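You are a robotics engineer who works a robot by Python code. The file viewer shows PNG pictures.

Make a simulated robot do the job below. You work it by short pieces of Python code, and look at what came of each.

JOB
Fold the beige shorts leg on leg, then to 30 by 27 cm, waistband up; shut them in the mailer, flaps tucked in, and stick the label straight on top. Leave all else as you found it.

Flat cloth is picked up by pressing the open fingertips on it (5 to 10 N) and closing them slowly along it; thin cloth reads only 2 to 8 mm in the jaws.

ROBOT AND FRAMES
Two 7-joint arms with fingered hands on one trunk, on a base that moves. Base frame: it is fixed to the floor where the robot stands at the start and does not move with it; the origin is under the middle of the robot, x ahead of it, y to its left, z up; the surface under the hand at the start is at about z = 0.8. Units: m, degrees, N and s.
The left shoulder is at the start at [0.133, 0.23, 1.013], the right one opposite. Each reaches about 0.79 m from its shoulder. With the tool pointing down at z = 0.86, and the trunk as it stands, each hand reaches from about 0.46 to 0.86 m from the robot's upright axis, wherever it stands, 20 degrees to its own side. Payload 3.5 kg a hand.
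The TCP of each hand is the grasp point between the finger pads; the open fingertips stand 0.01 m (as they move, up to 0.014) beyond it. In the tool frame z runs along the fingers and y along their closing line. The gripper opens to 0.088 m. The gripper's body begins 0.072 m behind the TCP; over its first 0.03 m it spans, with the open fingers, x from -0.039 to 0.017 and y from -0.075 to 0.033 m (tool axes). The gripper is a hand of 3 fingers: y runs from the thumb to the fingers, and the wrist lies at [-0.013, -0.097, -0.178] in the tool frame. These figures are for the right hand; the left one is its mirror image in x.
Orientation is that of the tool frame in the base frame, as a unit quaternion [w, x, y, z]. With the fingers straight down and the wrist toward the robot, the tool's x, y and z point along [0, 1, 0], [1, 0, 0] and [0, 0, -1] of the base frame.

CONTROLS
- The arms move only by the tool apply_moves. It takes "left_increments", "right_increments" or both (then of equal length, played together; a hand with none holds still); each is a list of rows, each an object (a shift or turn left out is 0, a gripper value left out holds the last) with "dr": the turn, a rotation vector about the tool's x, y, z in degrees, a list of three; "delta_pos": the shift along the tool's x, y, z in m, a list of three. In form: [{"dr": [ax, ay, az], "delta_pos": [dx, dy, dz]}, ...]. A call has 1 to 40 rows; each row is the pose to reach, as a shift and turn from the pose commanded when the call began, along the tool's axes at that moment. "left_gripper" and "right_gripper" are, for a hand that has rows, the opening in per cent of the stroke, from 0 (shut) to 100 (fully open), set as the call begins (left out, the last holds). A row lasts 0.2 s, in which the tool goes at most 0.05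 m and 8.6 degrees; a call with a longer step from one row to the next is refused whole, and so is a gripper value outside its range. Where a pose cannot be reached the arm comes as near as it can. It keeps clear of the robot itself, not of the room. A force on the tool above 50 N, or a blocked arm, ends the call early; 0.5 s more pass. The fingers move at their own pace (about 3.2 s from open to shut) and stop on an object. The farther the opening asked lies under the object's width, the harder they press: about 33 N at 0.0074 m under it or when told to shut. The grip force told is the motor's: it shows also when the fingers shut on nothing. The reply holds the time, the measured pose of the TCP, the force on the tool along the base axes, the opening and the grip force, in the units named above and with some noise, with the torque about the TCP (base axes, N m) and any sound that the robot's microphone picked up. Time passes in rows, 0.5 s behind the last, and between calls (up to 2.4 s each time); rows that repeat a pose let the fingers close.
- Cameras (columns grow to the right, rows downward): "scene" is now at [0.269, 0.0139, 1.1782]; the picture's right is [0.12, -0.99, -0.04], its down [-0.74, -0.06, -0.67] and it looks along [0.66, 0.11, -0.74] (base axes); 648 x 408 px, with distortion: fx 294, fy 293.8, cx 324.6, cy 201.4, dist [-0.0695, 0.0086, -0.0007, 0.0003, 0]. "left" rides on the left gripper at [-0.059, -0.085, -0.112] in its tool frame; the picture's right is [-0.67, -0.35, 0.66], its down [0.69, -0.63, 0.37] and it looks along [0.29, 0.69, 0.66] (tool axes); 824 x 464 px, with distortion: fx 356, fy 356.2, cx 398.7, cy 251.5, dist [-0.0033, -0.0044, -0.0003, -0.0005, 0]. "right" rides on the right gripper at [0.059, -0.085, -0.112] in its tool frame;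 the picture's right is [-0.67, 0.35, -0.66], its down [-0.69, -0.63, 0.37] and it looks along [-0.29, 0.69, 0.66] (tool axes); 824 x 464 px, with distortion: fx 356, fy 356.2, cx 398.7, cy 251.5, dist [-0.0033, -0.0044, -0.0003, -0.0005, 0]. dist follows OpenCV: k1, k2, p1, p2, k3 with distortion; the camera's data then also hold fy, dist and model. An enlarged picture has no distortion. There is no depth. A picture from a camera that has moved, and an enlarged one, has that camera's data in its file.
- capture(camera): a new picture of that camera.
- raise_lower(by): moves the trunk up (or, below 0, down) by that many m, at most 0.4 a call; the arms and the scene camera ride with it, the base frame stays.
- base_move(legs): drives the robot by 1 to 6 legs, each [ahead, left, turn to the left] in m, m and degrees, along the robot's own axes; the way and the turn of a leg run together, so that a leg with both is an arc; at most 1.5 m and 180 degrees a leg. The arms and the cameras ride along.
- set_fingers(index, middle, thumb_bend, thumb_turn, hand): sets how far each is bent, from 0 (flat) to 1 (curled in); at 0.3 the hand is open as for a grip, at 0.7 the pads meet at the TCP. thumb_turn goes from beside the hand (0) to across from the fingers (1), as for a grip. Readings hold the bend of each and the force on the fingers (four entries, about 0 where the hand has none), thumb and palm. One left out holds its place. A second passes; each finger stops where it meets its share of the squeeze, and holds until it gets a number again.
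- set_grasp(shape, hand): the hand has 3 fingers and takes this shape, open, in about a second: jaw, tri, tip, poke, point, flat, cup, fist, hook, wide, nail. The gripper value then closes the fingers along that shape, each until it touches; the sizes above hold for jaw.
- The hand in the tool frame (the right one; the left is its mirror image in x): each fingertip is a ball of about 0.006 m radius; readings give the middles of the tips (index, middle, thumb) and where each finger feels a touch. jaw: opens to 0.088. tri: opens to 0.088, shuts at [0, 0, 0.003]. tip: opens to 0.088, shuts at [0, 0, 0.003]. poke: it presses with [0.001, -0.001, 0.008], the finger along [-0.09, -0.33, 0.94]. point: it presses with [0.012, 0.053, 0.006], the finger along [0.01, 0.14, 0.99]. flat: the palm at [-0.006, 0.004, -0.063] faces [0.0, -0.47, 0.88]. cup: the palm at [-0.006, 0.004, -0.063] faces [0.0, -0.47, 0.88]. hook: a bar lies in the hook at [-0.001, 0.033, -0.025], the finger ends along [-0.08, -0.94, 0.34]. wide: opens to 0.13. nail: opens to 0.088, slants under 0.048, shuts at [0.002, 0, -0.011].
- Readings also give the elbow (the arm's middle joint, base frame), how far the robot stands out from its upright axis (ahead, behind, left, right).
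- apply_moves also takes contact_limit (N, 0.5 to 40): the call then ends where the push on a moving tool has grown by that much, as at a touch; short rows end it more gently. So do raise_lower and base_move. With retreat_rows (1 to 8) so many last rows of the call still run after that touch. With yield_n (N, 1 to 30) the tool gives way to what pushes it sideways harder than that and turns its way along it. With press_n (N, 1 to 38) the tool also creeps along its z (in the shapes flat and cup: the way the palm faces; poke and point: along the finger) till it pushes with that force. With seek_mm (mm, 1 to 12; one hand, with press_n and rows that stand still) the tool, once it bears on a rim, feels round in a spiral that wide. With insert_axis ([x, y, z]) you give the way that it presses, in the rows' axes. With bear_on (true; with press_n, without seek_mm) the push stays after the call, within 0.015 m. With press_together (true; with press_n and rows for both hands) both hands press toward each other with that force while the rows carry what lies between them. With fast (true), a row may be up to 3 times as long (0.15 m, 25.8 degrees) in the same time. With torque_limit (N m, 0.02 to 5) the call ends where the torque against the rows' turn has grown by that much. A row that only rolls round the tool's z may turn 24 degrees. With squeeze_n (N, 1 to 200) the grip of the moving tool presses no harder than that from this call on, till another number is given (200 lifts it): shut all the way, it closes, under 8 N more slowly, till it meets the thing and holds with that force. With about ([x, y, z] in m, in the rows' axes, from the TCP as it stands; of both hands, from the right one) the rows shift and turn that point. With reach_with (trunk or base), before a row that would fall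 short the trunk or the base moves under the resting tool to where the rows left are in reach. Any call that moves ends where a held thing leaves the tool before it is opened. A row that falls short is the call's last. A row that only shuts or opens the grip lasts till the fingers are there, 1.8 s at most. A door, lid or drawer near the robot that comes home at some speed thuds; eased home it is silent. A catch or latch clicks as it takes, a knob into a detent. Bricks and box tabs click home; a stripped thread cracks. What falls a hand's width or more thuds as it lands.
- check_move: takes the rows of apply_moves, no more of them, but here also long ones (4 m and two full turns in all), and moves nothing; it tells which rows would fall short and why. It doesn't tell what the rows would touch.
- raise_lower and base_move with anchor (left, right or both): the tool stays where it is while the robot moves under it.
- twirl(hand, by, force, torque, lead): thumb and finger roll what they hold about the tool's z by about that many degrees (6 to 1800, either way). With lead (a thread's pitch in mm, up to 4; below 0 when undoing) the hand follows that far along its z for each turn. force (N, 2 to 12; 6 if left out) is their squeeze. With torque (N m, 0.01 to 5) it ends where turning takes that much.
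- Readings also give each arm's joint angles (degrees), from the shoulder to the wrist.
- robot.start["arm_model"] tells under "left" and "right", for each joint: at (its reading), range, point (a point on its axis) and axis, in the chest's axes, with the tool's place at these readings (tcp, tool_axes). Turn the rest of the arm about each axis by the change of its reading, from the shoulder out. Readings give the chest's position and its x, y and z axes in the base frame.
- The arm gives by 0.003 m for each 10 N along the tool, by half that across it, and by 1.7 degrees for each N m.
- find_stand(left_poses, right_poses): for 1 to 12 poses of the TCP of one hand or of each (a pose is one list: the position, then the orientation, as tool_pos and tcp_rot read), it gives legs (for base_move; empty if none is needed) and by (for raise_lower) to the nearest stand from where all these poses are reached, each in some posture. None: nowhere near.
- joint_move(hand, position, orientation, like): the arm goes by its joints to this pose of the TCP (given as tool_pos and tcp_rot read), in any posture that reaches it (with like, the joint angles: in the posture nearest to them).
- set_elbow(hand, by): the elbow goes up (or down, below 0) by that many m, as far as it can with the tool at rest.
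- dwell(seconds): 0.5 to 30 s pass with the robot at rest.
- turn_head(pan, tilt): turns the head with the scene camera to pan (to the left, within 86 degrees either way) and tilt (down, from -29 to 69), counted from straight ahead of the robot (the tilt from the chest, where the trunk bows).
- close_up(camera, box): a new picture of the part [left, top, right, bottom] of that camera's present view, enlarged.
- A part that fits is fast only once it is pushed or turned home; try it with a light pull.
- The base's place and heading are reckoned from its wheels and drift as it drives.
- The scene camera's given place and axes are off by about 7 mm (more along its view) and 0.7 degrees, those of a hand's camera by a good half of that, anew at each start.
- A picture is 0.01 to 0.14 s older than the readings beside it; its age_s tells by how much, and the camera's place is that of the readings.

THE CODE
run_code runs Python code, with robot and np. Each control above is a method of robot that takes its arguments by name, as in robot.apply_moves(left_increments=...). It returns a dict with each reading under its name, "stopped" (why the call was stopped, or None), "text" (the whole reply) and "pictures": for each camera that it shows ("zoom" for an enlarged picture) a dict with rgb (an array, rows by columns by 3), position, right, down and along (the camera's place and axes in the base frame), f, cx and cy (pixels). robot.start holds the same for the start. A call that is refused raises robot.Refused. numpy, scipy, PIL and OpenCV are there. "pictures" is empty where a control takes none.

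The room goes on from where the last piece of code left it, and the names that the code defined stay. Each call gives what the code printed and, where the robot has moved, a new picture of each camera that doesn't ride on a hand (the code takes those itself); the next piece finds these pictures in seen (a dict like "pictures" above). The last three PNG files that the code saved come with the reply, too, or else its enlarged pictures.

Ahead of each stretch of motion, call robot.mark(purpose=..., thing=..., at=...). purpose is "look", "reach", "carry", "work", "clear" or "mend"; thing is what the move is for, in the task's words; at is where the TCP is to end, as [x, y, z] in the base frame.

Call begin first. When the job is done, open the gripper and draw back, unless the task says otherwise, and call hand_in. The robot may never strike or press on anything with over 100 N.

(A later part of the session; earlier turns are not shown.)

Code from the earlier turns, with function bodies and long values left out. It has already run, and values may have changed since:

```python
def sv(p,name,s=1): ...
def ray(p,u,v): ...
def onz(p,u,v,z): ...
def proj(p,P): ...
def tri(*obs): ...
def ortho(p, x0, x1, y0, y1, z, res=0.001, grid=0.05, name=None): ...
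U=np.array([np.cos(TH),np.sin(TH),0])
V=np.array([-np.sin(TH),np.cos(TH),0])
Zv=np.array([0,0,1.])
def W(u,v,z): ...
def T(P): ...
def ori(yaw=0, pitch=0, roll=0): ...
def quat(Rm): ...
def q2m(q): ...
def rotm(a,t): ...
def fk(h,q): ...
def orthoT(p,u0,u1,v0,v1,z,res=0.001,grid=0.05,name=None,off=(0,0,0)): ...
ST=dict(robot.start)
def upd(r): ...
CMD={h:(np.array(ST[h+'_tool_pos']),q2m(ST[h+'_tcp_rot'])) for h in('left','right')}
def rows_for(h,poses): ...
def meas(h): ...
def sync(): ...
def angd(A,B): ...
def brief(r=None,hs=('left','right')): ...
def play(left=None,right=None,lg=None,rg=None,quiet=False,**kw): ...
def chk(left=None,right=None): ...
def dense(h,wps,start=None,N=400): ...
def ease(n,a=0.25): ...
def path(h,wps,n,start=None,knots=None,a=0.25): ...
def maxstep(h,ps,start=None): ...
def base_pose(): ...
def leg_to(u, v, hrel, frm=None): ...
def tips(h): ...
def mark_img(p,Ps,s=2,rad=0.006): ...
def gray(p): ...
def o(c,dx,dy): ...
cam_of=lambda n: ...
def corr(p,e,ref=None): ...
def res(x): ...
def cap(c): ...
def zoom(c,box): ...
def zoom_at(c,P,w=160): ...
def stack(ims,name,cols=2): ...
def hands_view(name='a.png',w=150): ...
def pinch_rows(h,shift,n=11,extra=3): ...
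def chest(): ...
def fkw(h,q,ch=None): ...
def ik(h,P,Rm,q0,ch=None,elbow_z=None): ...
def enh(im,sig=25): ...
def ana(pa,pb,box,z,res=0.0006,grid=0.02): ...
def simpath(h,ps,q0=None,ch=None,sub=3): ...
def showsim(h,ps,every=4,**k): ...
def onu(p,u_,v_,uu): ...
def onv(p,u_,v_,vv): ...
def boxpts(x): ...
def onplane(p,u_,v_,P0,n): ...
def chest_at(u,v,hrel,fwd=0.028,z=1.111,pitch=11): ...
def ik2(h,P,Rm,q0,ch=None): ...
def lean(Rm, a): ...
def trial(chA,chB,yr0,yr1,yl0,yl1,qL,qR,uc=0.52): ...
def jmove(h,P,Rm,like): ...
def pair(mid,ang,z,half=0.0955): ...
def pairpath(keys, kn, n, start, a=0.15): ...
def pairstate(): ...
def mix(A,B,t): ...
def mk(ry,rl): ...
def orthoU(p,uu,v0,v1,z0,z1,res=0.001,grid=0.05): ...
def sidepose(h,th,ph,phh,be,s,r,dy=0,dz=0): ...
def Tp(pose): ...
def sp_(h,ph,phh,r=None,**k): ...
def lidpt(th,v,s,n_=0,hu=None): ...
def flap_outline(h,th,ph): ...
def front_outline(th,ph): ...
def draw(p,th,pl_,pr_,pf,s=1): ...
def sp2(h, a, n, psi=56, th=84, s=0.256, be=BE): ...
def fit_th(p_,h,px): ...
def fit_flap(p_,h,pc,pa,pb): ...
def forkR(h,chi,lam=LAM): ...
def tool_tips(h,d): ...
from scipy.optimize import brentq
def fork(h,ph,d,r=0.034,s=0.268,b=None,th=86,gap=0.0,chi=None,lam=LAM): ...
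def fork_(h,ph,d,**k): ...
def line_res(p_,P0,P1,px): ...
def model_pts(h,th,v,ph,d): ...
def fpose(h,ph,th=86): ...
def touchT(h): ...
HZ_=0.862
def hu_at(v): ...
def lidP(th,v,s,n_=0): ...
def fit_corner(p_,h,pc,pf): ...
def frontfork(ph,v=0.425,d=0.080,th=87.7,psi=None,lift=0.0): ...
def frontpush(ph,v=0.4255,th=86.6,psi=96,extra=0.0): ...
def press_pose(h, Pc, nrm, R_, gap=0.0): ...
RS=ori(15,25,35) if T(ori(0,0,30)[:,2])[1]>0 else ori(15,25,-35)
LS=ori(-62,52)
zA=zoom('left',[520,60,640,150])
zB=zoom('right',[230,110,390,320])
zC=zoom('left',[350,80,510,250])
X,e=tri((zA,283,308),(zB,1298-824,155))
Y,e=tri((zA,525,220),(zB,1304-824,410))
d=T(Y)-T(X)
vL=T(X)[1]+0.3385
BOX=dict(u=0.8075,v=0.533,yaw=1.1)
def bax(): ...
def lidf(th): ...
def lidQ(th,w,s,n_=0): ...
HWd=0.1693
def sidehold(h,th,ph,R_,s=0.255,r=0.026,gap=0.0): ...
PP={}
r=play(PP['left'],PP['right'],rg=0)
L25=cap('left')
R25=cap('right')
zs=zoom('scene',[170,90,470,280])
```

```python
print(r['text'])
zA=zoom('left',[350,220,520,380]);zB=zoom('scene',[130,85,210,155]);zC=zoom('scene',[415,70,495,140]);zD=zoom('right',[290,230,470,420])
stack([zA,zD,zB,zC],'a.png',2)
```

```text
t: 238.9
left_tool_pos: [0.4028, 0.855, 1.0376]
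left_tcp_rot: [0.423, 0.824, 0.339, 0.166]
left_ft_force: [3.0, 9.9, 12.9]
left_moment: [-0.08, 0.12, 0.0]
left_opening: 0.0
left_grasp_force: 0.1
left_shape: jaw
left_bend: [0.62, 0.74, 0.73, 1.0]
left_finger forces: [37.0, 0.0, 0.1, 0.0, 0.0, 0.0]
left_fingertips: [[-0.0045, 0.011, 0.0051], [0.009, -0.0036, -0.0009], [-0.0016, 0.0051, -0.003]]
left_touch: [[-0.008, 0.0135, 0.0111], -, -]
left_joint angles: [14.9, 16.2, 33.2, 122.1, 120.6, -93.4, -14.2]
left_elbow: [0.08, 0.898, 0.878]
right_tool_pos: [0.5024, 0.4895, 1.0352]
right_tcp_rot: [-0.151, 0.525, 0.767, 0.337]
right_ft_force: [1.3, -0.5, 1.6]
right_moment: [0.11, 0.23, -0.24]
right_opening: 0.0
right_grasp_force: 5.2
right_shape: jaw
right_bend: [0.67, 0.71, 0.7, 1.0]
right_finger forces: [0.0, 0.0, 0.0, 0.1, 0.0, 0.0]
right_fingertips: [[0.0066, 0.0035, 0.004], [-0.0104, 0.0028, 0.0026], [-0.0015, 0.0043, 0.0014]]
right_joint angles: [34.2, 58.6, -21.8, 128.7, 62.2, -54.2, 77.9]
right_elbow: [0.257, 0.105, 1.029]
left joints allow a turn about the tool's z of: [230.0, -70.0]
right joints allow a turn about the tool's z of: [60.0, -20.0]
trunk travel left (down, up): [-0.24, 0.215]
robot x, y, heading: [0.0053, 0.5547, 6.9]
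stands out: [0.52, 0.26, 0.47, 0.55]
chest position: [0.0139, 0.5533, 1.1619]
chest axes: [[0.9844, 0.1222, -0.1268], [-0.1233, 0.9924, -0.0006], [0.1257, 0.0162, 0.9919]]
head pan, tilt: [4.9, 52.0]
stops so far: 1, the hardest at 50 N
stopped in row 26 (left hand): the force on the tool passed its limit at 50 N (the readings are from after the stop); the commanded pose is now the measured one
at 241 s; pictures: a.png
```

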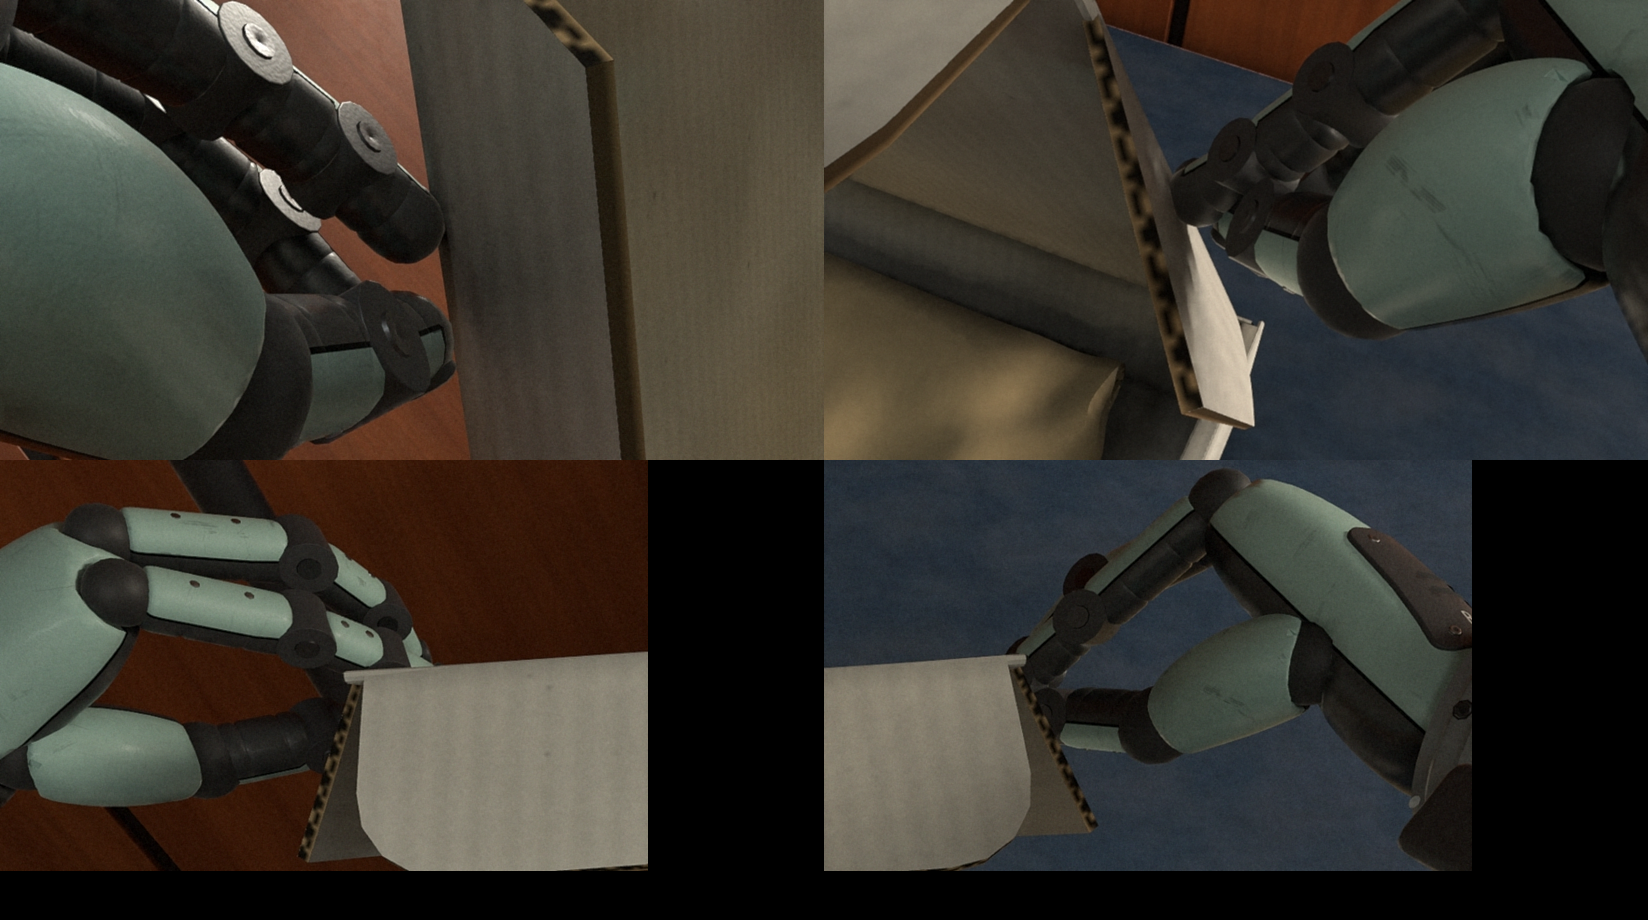

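```python
r=upd(robot.dwell(seconds=0.5));sync();brief(r)
for h in('left','right'): print(h,[T(x).round(4) for x in tips(h)],ST[h+'_bend'],ST[h+'_fingertips'])
print([l for l in r['text'].split('\n') if 'touch' in l])
L26=cap('left');R26=cap('right');S26=cap('scene')
zs=zoom('scene',[130,60,500,293]);sv(zs,'b.png',2)
zA=zoom('left',[560,280,680,370]);zD=zoom('right',[320,330,440,420]);stack([zA,zD],'a.png',2)
orthoT(zs,0.44,0.70,0.30,0.76,0.86,res=0.0005,grid=0.02,name='o.png');
```

```text
left T [0.6086 0.718  1.0402] F [ 0.9  1.7 19.7] open 0.0023 grip 0.0 ff [41.3, 0.2, 0.0, 0.0, 0.1, 0.0] q [15.0, 16.3, 32.9, 122.1, 120.7, -93.4, -14.1]
right T [0.6114 0.3414 1.0358] F [ 1.  -1.1  1.9] open 0.0 grip 2.8 ff [6.1, 0.0, 0.0, 0.0, 0.0, 0.0] q [34.5, 58.6, -22.1, 128.5, 62.4, -54.3, 77.7]
t 241.0 base [0.0054, 0.5548, 6.9] chest [0.0128, 0.551, 1.1626] [-0.24, 0.215]
left [array([0.6085, 0.7087, 1.0446]), array([0.6196, 0.7176, 1.0432]), array([0.6079, 0.7202, 1.0336])] [0.68, 0.7, 0.68, 1.0] [[-0.0046, 0.0083, 0.004], [0.0094, 0.0058, 0.0028], [0.0006, -0.0067, 0.002]]
right [array([0.6114, 0.3493, 1.0382]), array([0.6169, 0.3348, 1.0288]), array([0.6136, 0.3403, 1.0369])] [0.7, 0.71, 0.75, 1.0] [[0.0076, 0.0007, 0.0031], [-0.0104, 0.0028, 0.0026], [-0.0007, 0.0025, -0.0008]]
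['left_touch: [[-0.0082, 0.0091, 0.0098], -, -]', 'right_touch: [[0.0102, 0.0024, 0.0057], -, -]']
at 241 s; pictures: scene, b.png, a.png, o.png
```

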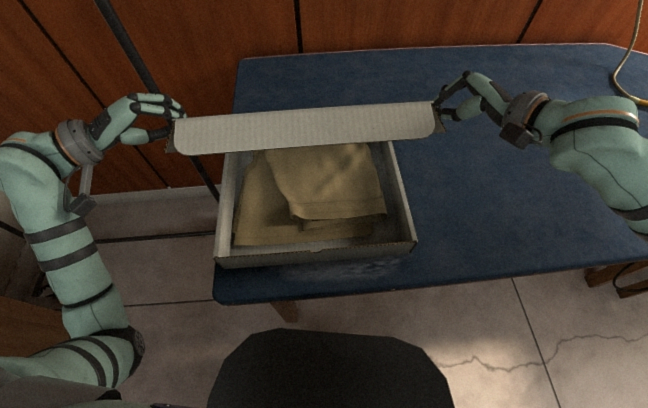

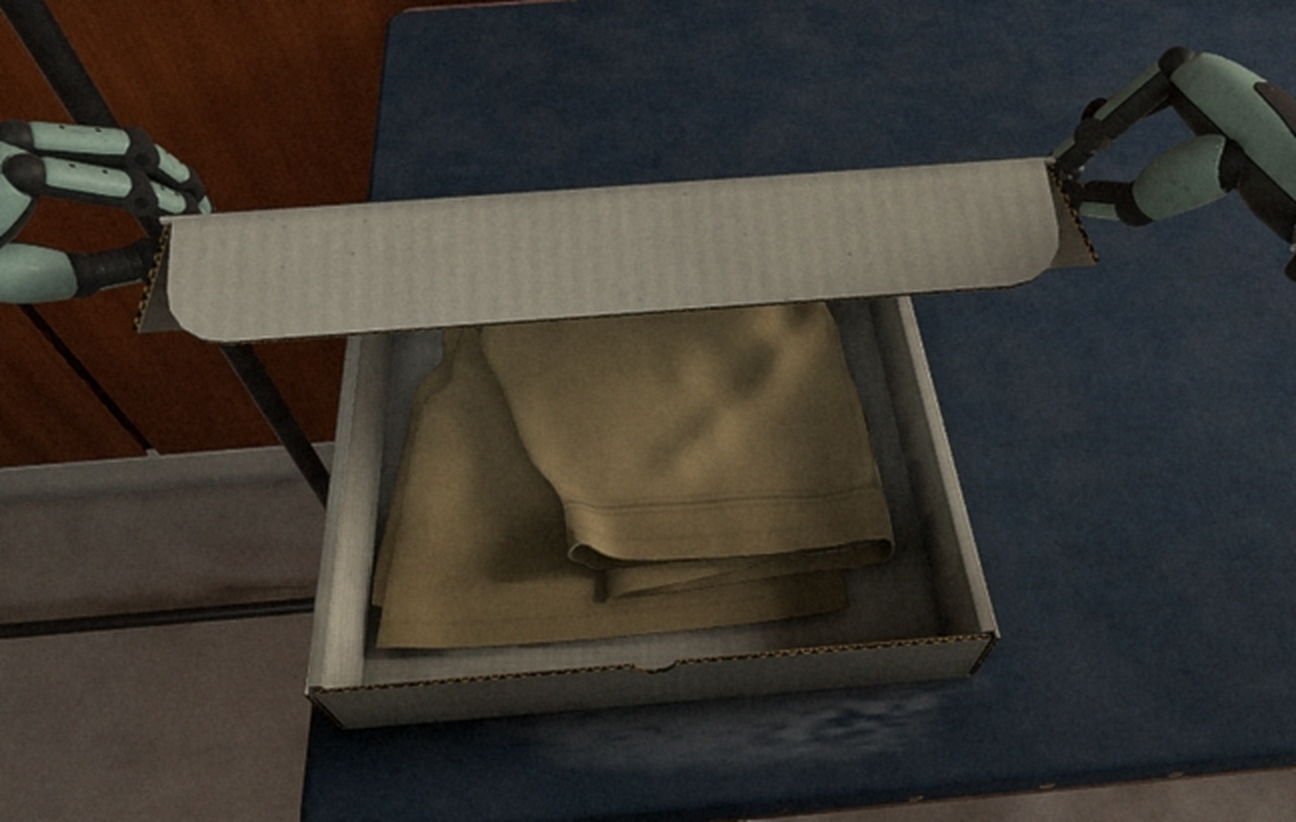

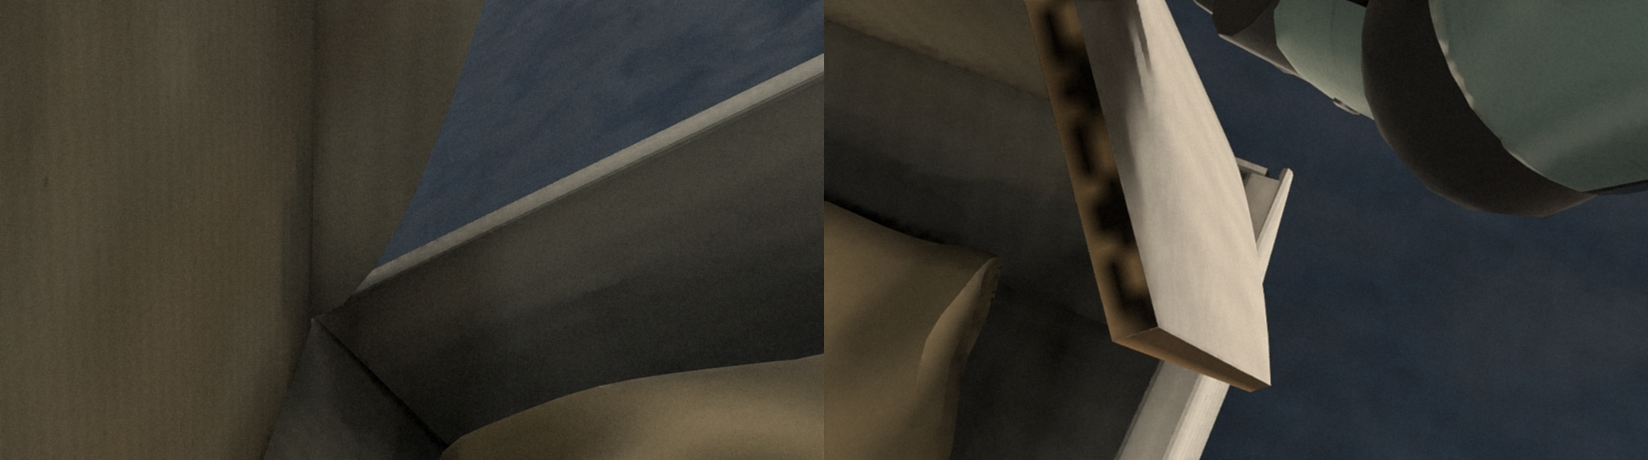

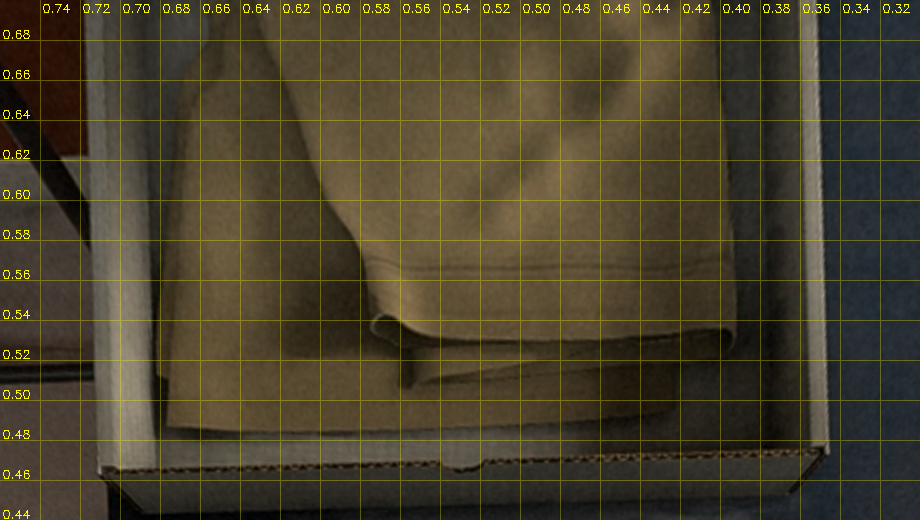

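```python
print('hinge R inner',T(onz(zA,315,320,0.8605)).round(4),' rear right outer',T(onz(zD,1291-824,171,0.861)).round(4))
k=0.5
FL=T(onz(zs,306*k,690*k,0.86));FR=T(onz(zs,998*k,633*k,0.86));print(FL.round(4),FR.round(4))
yawb=np.degrees(np.arctan2(FR[0]-FL[0],FL[1]-FR[1]));print('yaw',yawb)
zE=zoom('right',[270,180,420,420]);zF=zoom('left',[380,120,520,270]);zG=zoom('left',[580,60,690,140])
stack([zE,zF,zG],'a.png',2)
```

```text
hinge R inner [0.7809 0.3714 0.8605]  rear right outer [0.7887 0.3546 0.861 ]
[0.4649 0.7103 0.86  ] [0.4752 0.3459 0.86  ]
yaw 1.6100781622695313
at 241 s; pictures: a.png
```

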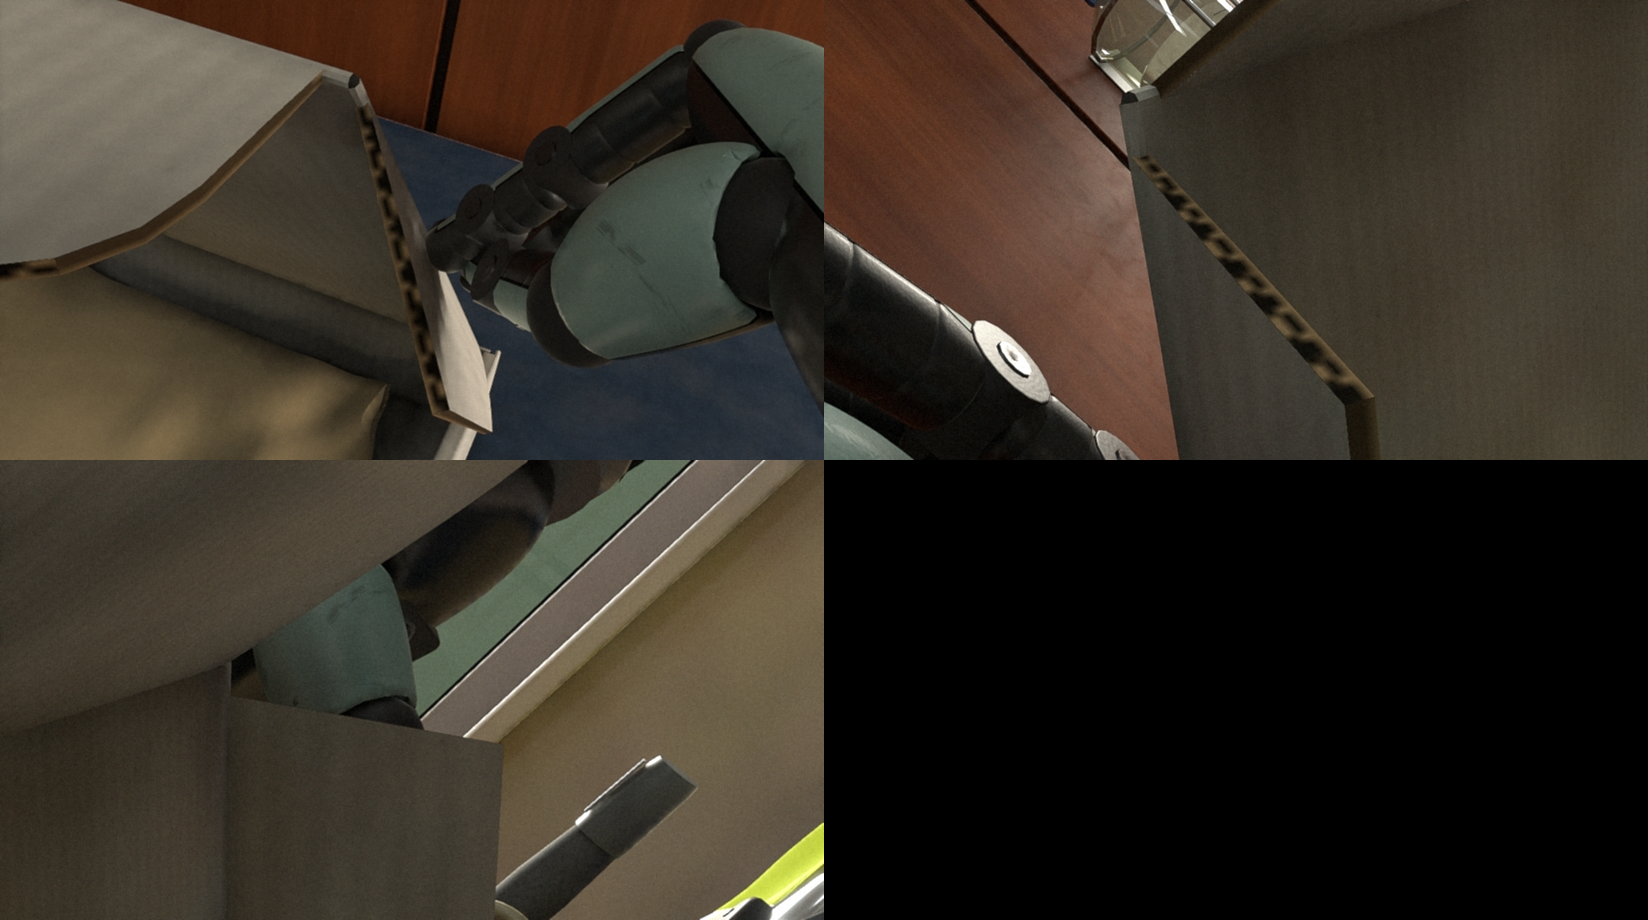

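```python
cR,e=tri((zE,355,80),(zG,230,663-460),(zs,1052*k,160*k));print('corner R',T(cR).round(4),e)
fR,e=tri((zE,435,412),(zG,503,744-460),(zs,1095*k,261*k));print('flap R',T(fR).round(4),e)
cL,e=tri((zF,1128-824,98),(zs,162*k,220*k));print('corner L',T(cL).round(4),e)
fL,e=tri((zF,1358-824,401),(zs,138*k,330*k));print('flap L',T(fL).round(4),e)
BOX=dict(u=0.7790,v=0.5355,yaw=1.6)
def lidcoords(P,th):
    e1,n=lidf(th);d=P-lidQ(th,0,0);return np.array([d@bax()[1],d@e1,d@n])
for c in (cL,cR):
    d=c-lidQ(0,0,0);print('w',d@bax()[1],'s',np.hypot(d@bax()[0],d[2]),'th',np.degrees(np.arctan2(d[2],-d@bax()[0])))
th=47.5
for nm,P in(('fL',fL),('fR',fR),('tipL',tips('left')[0]),('tipR',tips('right')[0])): print(nm,lidcoords(P,th).round(4))
```

```text
corner R [0.5761 0.3617 1.0869] [0.0007, 0.0006, 0.0006]
flap R [0.5628 0.334  1.0436] [0.0008, 0.0001, 0.0007]
corner L [0.5662 0.7011 1.0883] [0.0009, 0.0009]
flap L [0.5531 0.7286 1.0428] [0.0004, 0.0004]
w 0.17151835966795528 s 0.30746124733895436 th 47.407072465580264
w -0.16805318731177918 s 0.3061644898078074 th 47.28282909095506
fL [0.1994 0.2822 0.0403]
fR [-0.1954  0.2837  0.0408]
tipL [ 0.1778  0.2465 -0.0013]
tipR [-0.1815  0.2466  0.0083]
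at 241 s; pictures: none, as the robot has not moved
```

```python
BOX=dict(u=0.7790,v=0.5372,yaw=1.6);HWd=0.1697
DC=0.086
def cornerR(h,yaw=62,pitch=33): return ori(-yaw if h=='left' else yaw,pitch)
def corner(h,th,ph,s=0.235,r=0.036,gap=0.0,d=DC,R_=None,info=False):
    e1,n=lidf(th);sg=1 if h=='left' else -1;e2=sg*bax()[1]
    p=np.radians(ph);f=np.cos(p)*e2+np.sin(p)*n;m=-np.sin(p)*e2+np.cos(p)*n
    R_=cornerR(h) if R_ is None else R_;tt=tool_tips(h,d);tt[2,2]=0.003
    P=lidQ(th,sg*HWd,s)+r*f-(0.0075+gap)*m-R_@tt[2]
    if info: print(h,th,ph,'fingers w,s,n',[lidcoords(P+R_@t_,th).round(3) for t_ in tt],'contact dir',(R_.T@m).round(2))
    return P,R_
for th,ph in((64,56),(64,75),(64,95),(40,95),(17,95)): corner('left',th,ph,info=True)
sync();PP={}
for h in('left','right'):
    sg=1 if h=='left' else -1;p0,R0_=CMD[h];SO=corner(h,62,56,gap=0.0);SO=(SO[0]+sg*V*0.035,SO[1])
    if h=='left': w=[(p0+Zv*0.012+U*0.006,R0_),(p0+Zv*0.04+U*0.022+V*0.012,R0_),(p0+Zv*0.055+U*0.035+V*0.04,mix(R0_,SO[1],0.5)),SO]
    else: w=[(p0+Zv*0.008+U*0.005-V*0.008,R0_),(p0+Zv*0.025+U*0.015-V*0.035,mix(R0_,SO[1],0.12)),(p0+Zv*0.04+U*0.03-V*0.055,mix(R0_,SO[1],0.6)),SO]
    PP[h]=path(h,w,18,knots=[0,0.15,0.35,0.65,1],a=0.2);print(maxstep(h,PP[h]),T(SO[0]).round(3))
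t=chk(PP['left'],PP['right'])
for h in('left','right'): showsim(h,PP[h]+[corner(h,a,95) for a in np.arange(62,14,-5)],4)
```

```text
left 64 56 fingers w,s,n [array([ 0.13 ,  0.266, -0.02 ]), array([ 0.135,  0.26 , -0.031]), array([0.196, 0.235, 0.026])] contact dir [-0.82  0.3   0.49]
left 64 75 fingers w,s,n [array([ 0.12 ,  0.266, -0.013]), array([ 0.126,  0.26 , -0.024]), array([0.186, 0.235, 0.033])] contact dir [-0.64  0.58  0.51]
left 64 95 fingers w,s,n [array([ 0.108,  0.266, -0.009]), array([ 0.113,  0.26 , -0.02 ]), array([0.174, 0.235, 0.037])] contact dir [-0.37  0.8   0.47]
left 40 95 fingers w,s,n [array([ 0.108,  0.245, -0.018]), array([ 0.113,  0.234, -0.025]), array([0.174, 0.235, 0.037])] contact dir [-0.39  0.81  0.44]
left 17 95 fingers w,s,n [array([ 0.108,  0.223, -0.017]), array([ 0.113,  0.21 , -0.02 ]), array([0.174, 0.235, 0.037])] contact dir [-0.42  0.8   0.42]
(np.float64(0.0131), np.float64(2.33)) [0.657 0.734 1.083]
(np.float64(0.0126), np.float64(6.06)) [0.668 0.333 1.083]
every row is in reach
l 3 [ 18.  18.  33. 121. 120. -93. -13.] elbow [0.324 0.85  0.886] wrist [0.53 0.9  1.08] err 0.000
l 7 [ 23.  27.  33. 116. 122. -94.  -7.] elbow [0.356 0.883 0.914] wrist [0.55  0.919 1.123] err 0.000
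l 11 [ 26.  37.  30. 112. 124. -98.  -2.] elbow [0.374 0.922 0.949] wrist [0.566 0.932 1.162] err 0.000
l 15 [ 29.  40.  24. 111. 120. -99.   3.] elbow [0.39  0.929 0.966] wrist [0.581 0.906 1.179] err 0.000
l 19 [ 28.  34.  17. 122. 109. -96.   9.] elbow [0.385 0.904 0.942] wrist [0.559 0.84  1.162] err 0.000
l 23 [ 13.  26.  18. 131. 106. -95.   1.] elbow [0.308 0.887 0.896] wrist [0.508 0.838 1.097] err 0.000
l 27 [  2.  15.  17. 129. 102. -94. -16.] elbow [0.237 0.847 0.869] wrist [0.483 0.837 1.018] err 0.000
r 3 [ 36.  60. -22. 126.  66. -53.  75.] elbow [0.278 0.029 1.039] wrist [0.478 0.213 1.132] err 0.000
r 7 [ 39.  68. -22. 117.  89. -41.  40.] elbow [0.272 0.012 1.077] wrist [0.505 0.164 1.151] err 0.000
r 11 [ 43.  62. -19. 105. 118. -53.  -2.] elbow [0.298 0.027 1.065] wrist [0.546 0.133 1.165] err 0.000
r 15 [ 52.  54. -21.  97. 123. -64. -16.] elbow [0.344 0.056 1.062] wrist [0.587 0.159 1.177] err 0.000
r 19 [ 52.  50. -27. 106. 111. -57.  -9.] elbow [0.355 0.071 1.049] wrist [0.569 0.226 1.161] err 0.000
r 23 [ 38.  52. -26. 116. 104. -51. -12.] elbow [0.301 0.057 1.01 ] wrist [0.518 0.225 1.097] err 0.000
r 27 [ 27.  48. -27. 116. 101. -48. -24.] elbow [0.256 0.067 0.968] wrist [0.492 0.224 1.018] err 0.000
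at 241 s; pictures: scene
```

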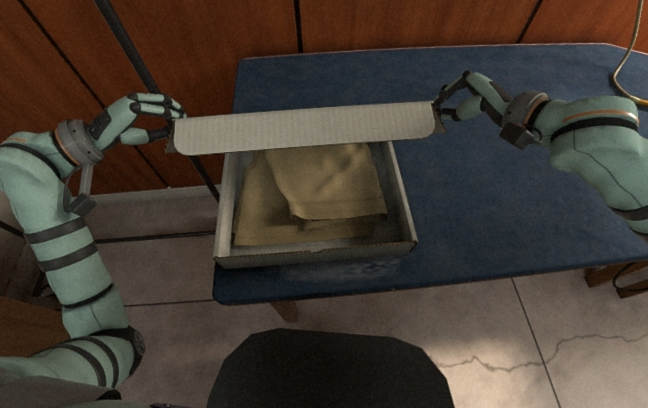

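```python
PP={}
for h in('left','right'):
    p0,R0_=CMD[h]
    if h=='left': w=[(p0+Zv*0.012+U*0.007,R0_),(p0+Zv*0.045+U*0.03+V*0.008,mix(R0_,cornerR(h),0.2))]
    else: w=[(p0+Zv*0.008+U*0.006-V*0.010,R0_),(p0+Zv*0.028+U*0.02-V*0.036,mix(R0_,cornerR(h),0.25))]
    PP[h]=path(h,w,8,knots=[0,0.35,1],a=0.3);print(maxstep(h,PP[h]))
robot.mark(purpose='mend',thing="mailer's lid and side flaps",at=[float(x) for x in PP['left'][-1][0]])
r=play(PP['left'],PP['right'],lg=83,rg=83)
L27=cap('left');R27=cap('right');S27=cap('scene');stack([L27,R27],'a.png',1)
```

```text
(np.float64(0.0112), np.float64(1.1))
(np.float64(0.0095), np.float64(3.72))
left T [0.6407 0.7276 1.078 ] F [0.2 2.8 2.8] open 0.0737 grip 0.0 ff [0.3, 0.0, 0.0, 0.1, 0.1, 0.0] q [23.2, 25.6, 31.2, 117.5, 119.4, -94.6, -6.2]
right T [0.6333 0.3082 1.063 ] F [-0.7  3.1 -0.1] open 0.0725 grip 0.1 ff [0.0, 0.1, 0.0, 0.1, 0.0, 0.1] q [39.6, 67.3, -23.3, 118.3, 86.7, -40.6, 42.0]
t 243.8 base [0.0055, 0.5548, 6.9] chest [0.014, 0.5527, 1.1635] [-0.24, 0.215]
at 244 s; pictures: scene, a.png
```

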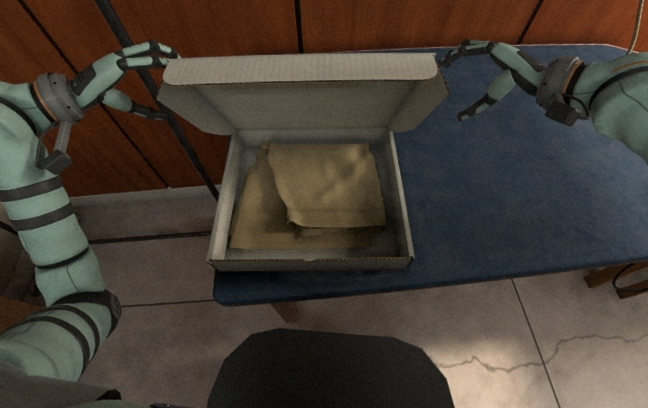

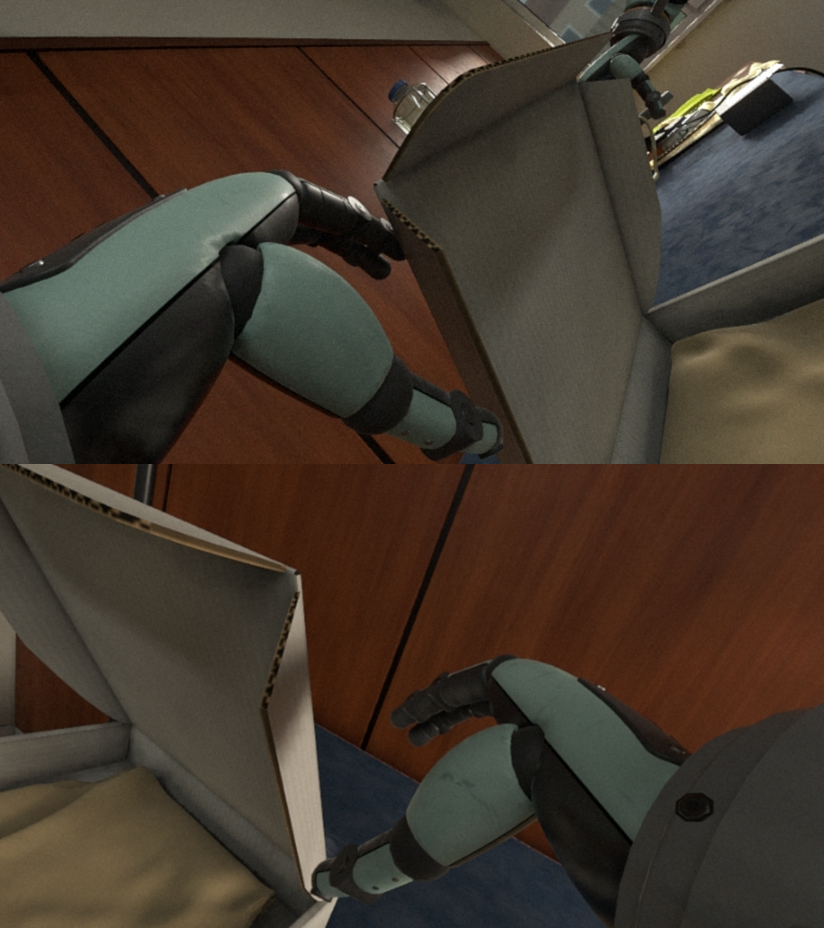

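```python
zs=zoom('scene',[130,40,500,273]);sv(zs,'b.png',2)
zs2=zoom('scene',[190,110,430,310]);orthoT(zs2,0.42,0.82,0.32,0.76,0.86,res=0.0005,grid=0.02,name='o.png')
zE=zoom('right',[220,90,360,260]);zF=zoom('left',[340,160,480,270]);zG=zoom('left',[550,50,660,130]);zH=zoom('right',[80,210,190,290]);zI=zoom('left',[600,270,710,350])
stack([zE,zF,zG,zH,zI],'a.png',2)
```

```text
at 244 s; pictures: b.png, o.png, a.png
```

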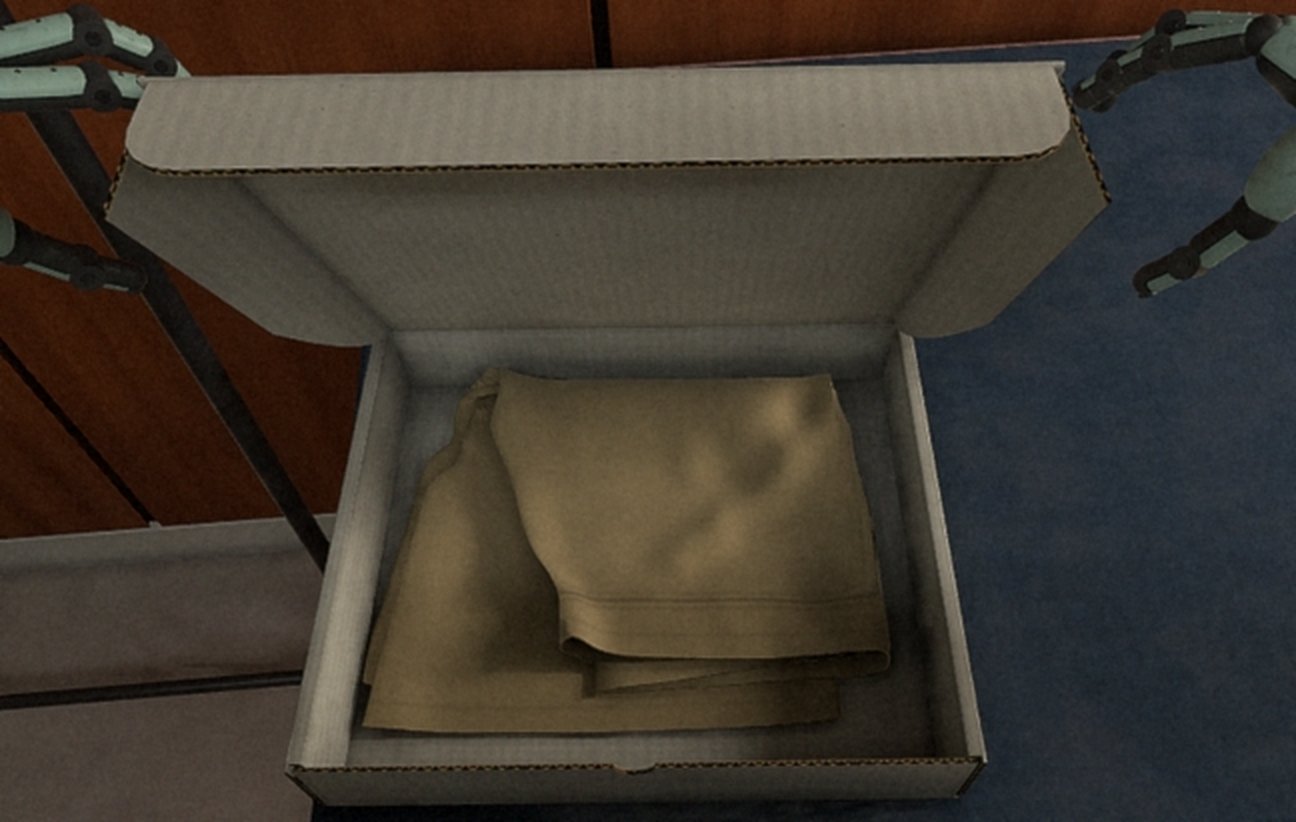

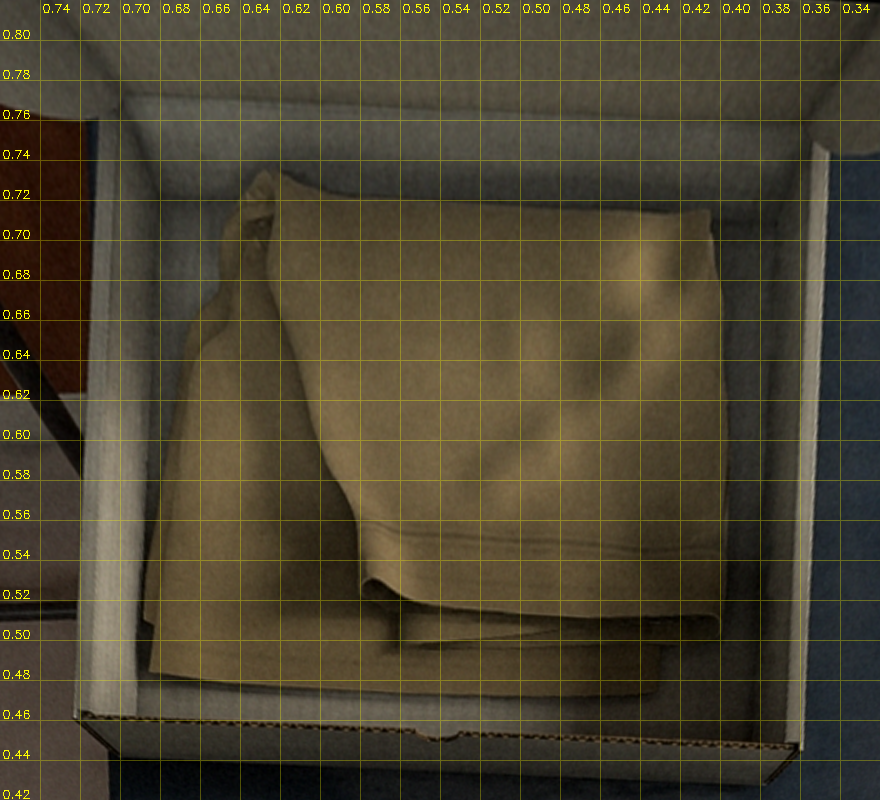

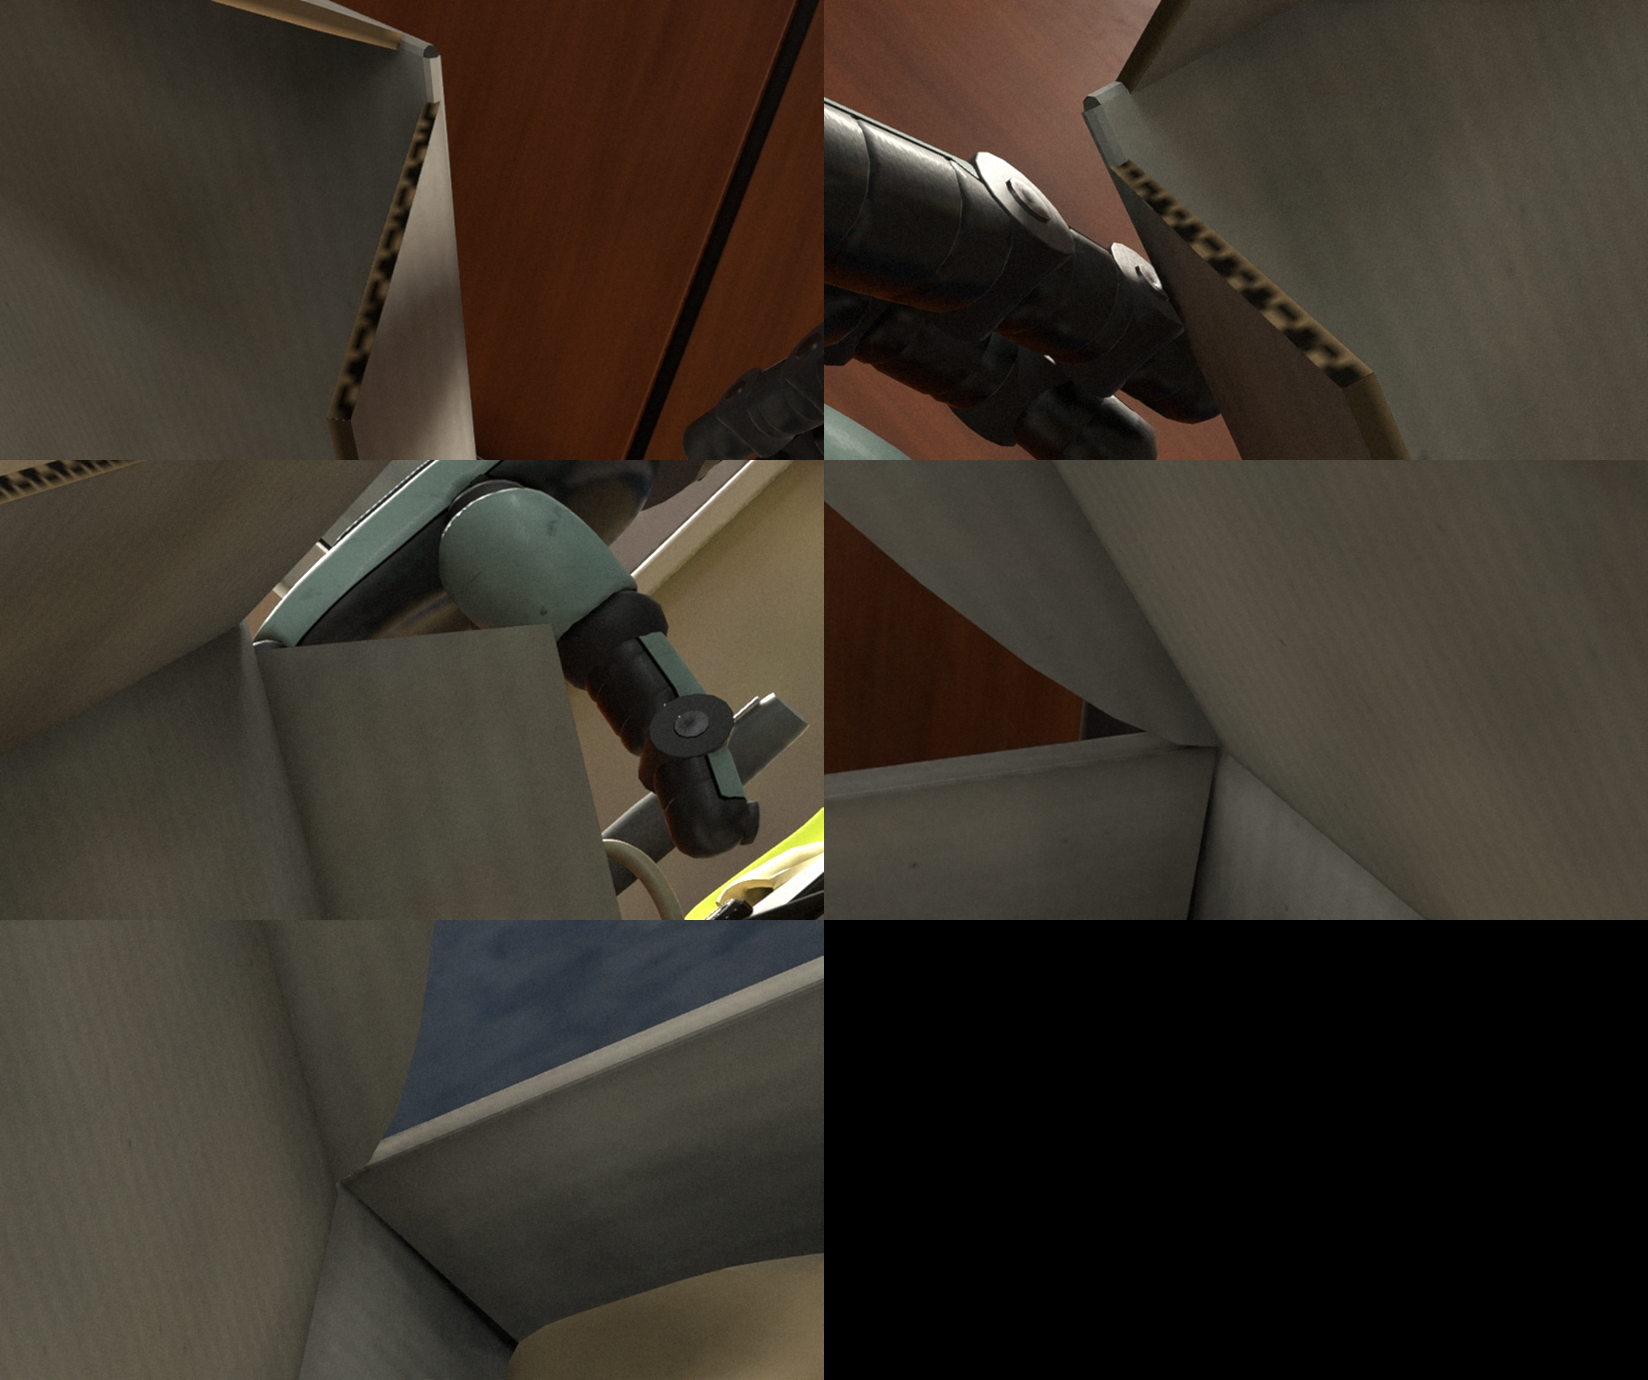

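```python
k=0.5
cR,e=tri((zE,431,52),(zG,246,622-460),(zs,1063*k,64*k));print('corner R',T(cR).round(4),e)
fR,e=tri((zE,332,420),(zG,553,624-460),(zs,1107*k,205*k));print('flap R',T(fR).round(4),e)
cL,e=tri((zF,1091-824,104),(zs,140*k,79*k));print('corner L',T(cL).round(4),e)
fL,e=tri((zF,1360-824,380),(zs,106*k,217*k));print('flap L',T(fL).round(4),e)
hL,e=tri((zH,1220-824,748-460),(zs,389*k,330*k));print('hinge L',T(hL).round(4),e)
hR,e=tri((zI,342,1184-920),(zs,896*k,325*k));print('hinge R',T(hR).round(4),e)
FL=T(onz(zs,285*k,770*k,0.86));FR=T(onz(zs,987*k,758*k,0.86));print(FL.round(4),FR.round(4))
yawb=np.degrees(np.arctan2(FR[0]-FL[0],FL[1]-FR[1]));print('yaw',yawb,np.degrees(np.arctan2(T(cR)[0]-T(cL)[0],T(cL)[1]-T(cR)[1])))
BOX['yaw']=-2.4
Ub,Vb=bax();m=(cL+cR)/2;hz=np.sqrt(0.3068**2-(m[2]-HZ_)**2);Hc=T(m+Ub*hz);print(Hc,(FL+FR)/2+T(Ub)*0.3095)
BOX['u'],BOX['v']=Hc[0],Hc[1];th=np.degrees(np.arcsin((m[2]-HZ_)/0.3068));print(th)
for nm,P in(('cL',cL),('cR',cR),('fL',fL),('fR',fR),('idxL',tips('left')[0]),('thL',tips('left')[2]),('idxR',tips('right')[0]),('thR',tips('right')[2])): print(nm,lidcoords(P,th).round(4))
```

```text
corner R [0.6138 0.364  1.1331] [0.0007, 0.0004, 0.0007]
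flap R [0.586  0.3404 1.0925] [0.0009, 0.0008, 0.0004]
corner L [0.6292 0.7034 1.1344] [0.0005, 0.0005]
flap L [0.6054 0.7307 1.0932] [0.0002, 0.0002]
hinge L [0.7742 0.7003 0.8588] [0.0, 0.0]
hinge R [0.7574 0.3537 0.8575] [0.0, 0.0]
[0.4617 0.7227 0.86  ] [0.447 0.358 0.86 ]
yaw -2.3055449540130604 -2.591890391955334
[0.7638 0.5277 1.1338] [0.7635 0.5274 0.86  ]
62.34696567210506
cL [ 0.1698  0.3071 -0.0008]
cR [-0.1698  0.3065  0.0008]
fL [0.1962 0.2822 0.0404]
fR [-0.1946  0.283   0.0434]
idxL [ 0.1663  0.2727 -0.0083]
thL [0.2174 0.2286 0.0444]
idxR [-0.209   0.2356 -0.0261]
thR [-0.2338  0.2323  0.0554]
at 244 s; pictures: none, as the robot has not moved
```

```python
def corner2(h,th,ph,s=0.232,r=0.036,gap=0.0,nf=-0.0105,yaw=62,d=0.0865,info=False):
    def g(p):
        P,R_=corner(h,th,ph,s,r,gap,d,cornerR(h,yaw,p));tt=tool_tips(h,d)
        return max(lidcoords(P+R_@tt[0],th)[2],lidcoords(P+R_@tt[1],th)[2])-nf
    p=brentq(g,-10,60)
    if info: print('pitch',round(p,1),end=' ')
    return corner(h,th,ph,s,r,gap,d,cornerR(h,yaw,p),info)
for th,ph in((68,57),(70,75),(70,95),(55,95),(40,95),(17,95)): corner2('left',th,ph,info=True)
sync();PP={}
for h in('left','right'):
    sg=1 if h=='left' else -1;p0,R0_=CMD[h];SO=corner2(h,68,58);SO=(SO[0]+sg*bax()[1]*0.014,SO[1])
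    if h=='left': w=[((p0+SO[0])/2+V*0.006+U*0.003,mix(R0_,SO[1],0.5)),SO]
    else: w=[(SO[0]-V*0.035+U*0.0+Zv*0.0,mix(R0_,SO[1],0.75)),SO]
    PP[h]=path(h,w,13,knots=[0,0.62,1],a=0.25);print(maxstep(h,PP[h]),T(SO[0]).round(3))
    for P,R_ in PP[h][1::2]:
        print('  ',[lidcoords(P+R_@t_,65).round(3) for t_ in tool_tips(h,0.0865)])
t=chk(PP['left'],PP['right'])
for h in('left','right'): showsim(h,PP[h]+[corner2(h,a,95) for a in np.arange(70,14,-5)],4)
```

```text
pitch -0.6 left 68 57 fingers w,s,n [array([ 0.118,  0.217, -0.01 ]), array([ 0.126,  0.212, -0.021]), array([0.196, 0.232, 0.026])] contact dir [-0.86  0.47  0.2 ]
Traceback (most recent call last):
  File "code143", line 8, in <module>
    for th,ph in((68,57),(70,75),(70,95),(55,95),(40,95),(17,95)): corner2('left',th,ph,info=True)
                                                                   ~~~~~~~^^^^^^^^^^^^^^^^^^^^^^^^
  File "code143", line 5, in corner2
    p=brentq(g,-10,60)
ValueError: f(a) and f(b) must have different signs
at 244 s; pictures: none, as the robot has not moved
```

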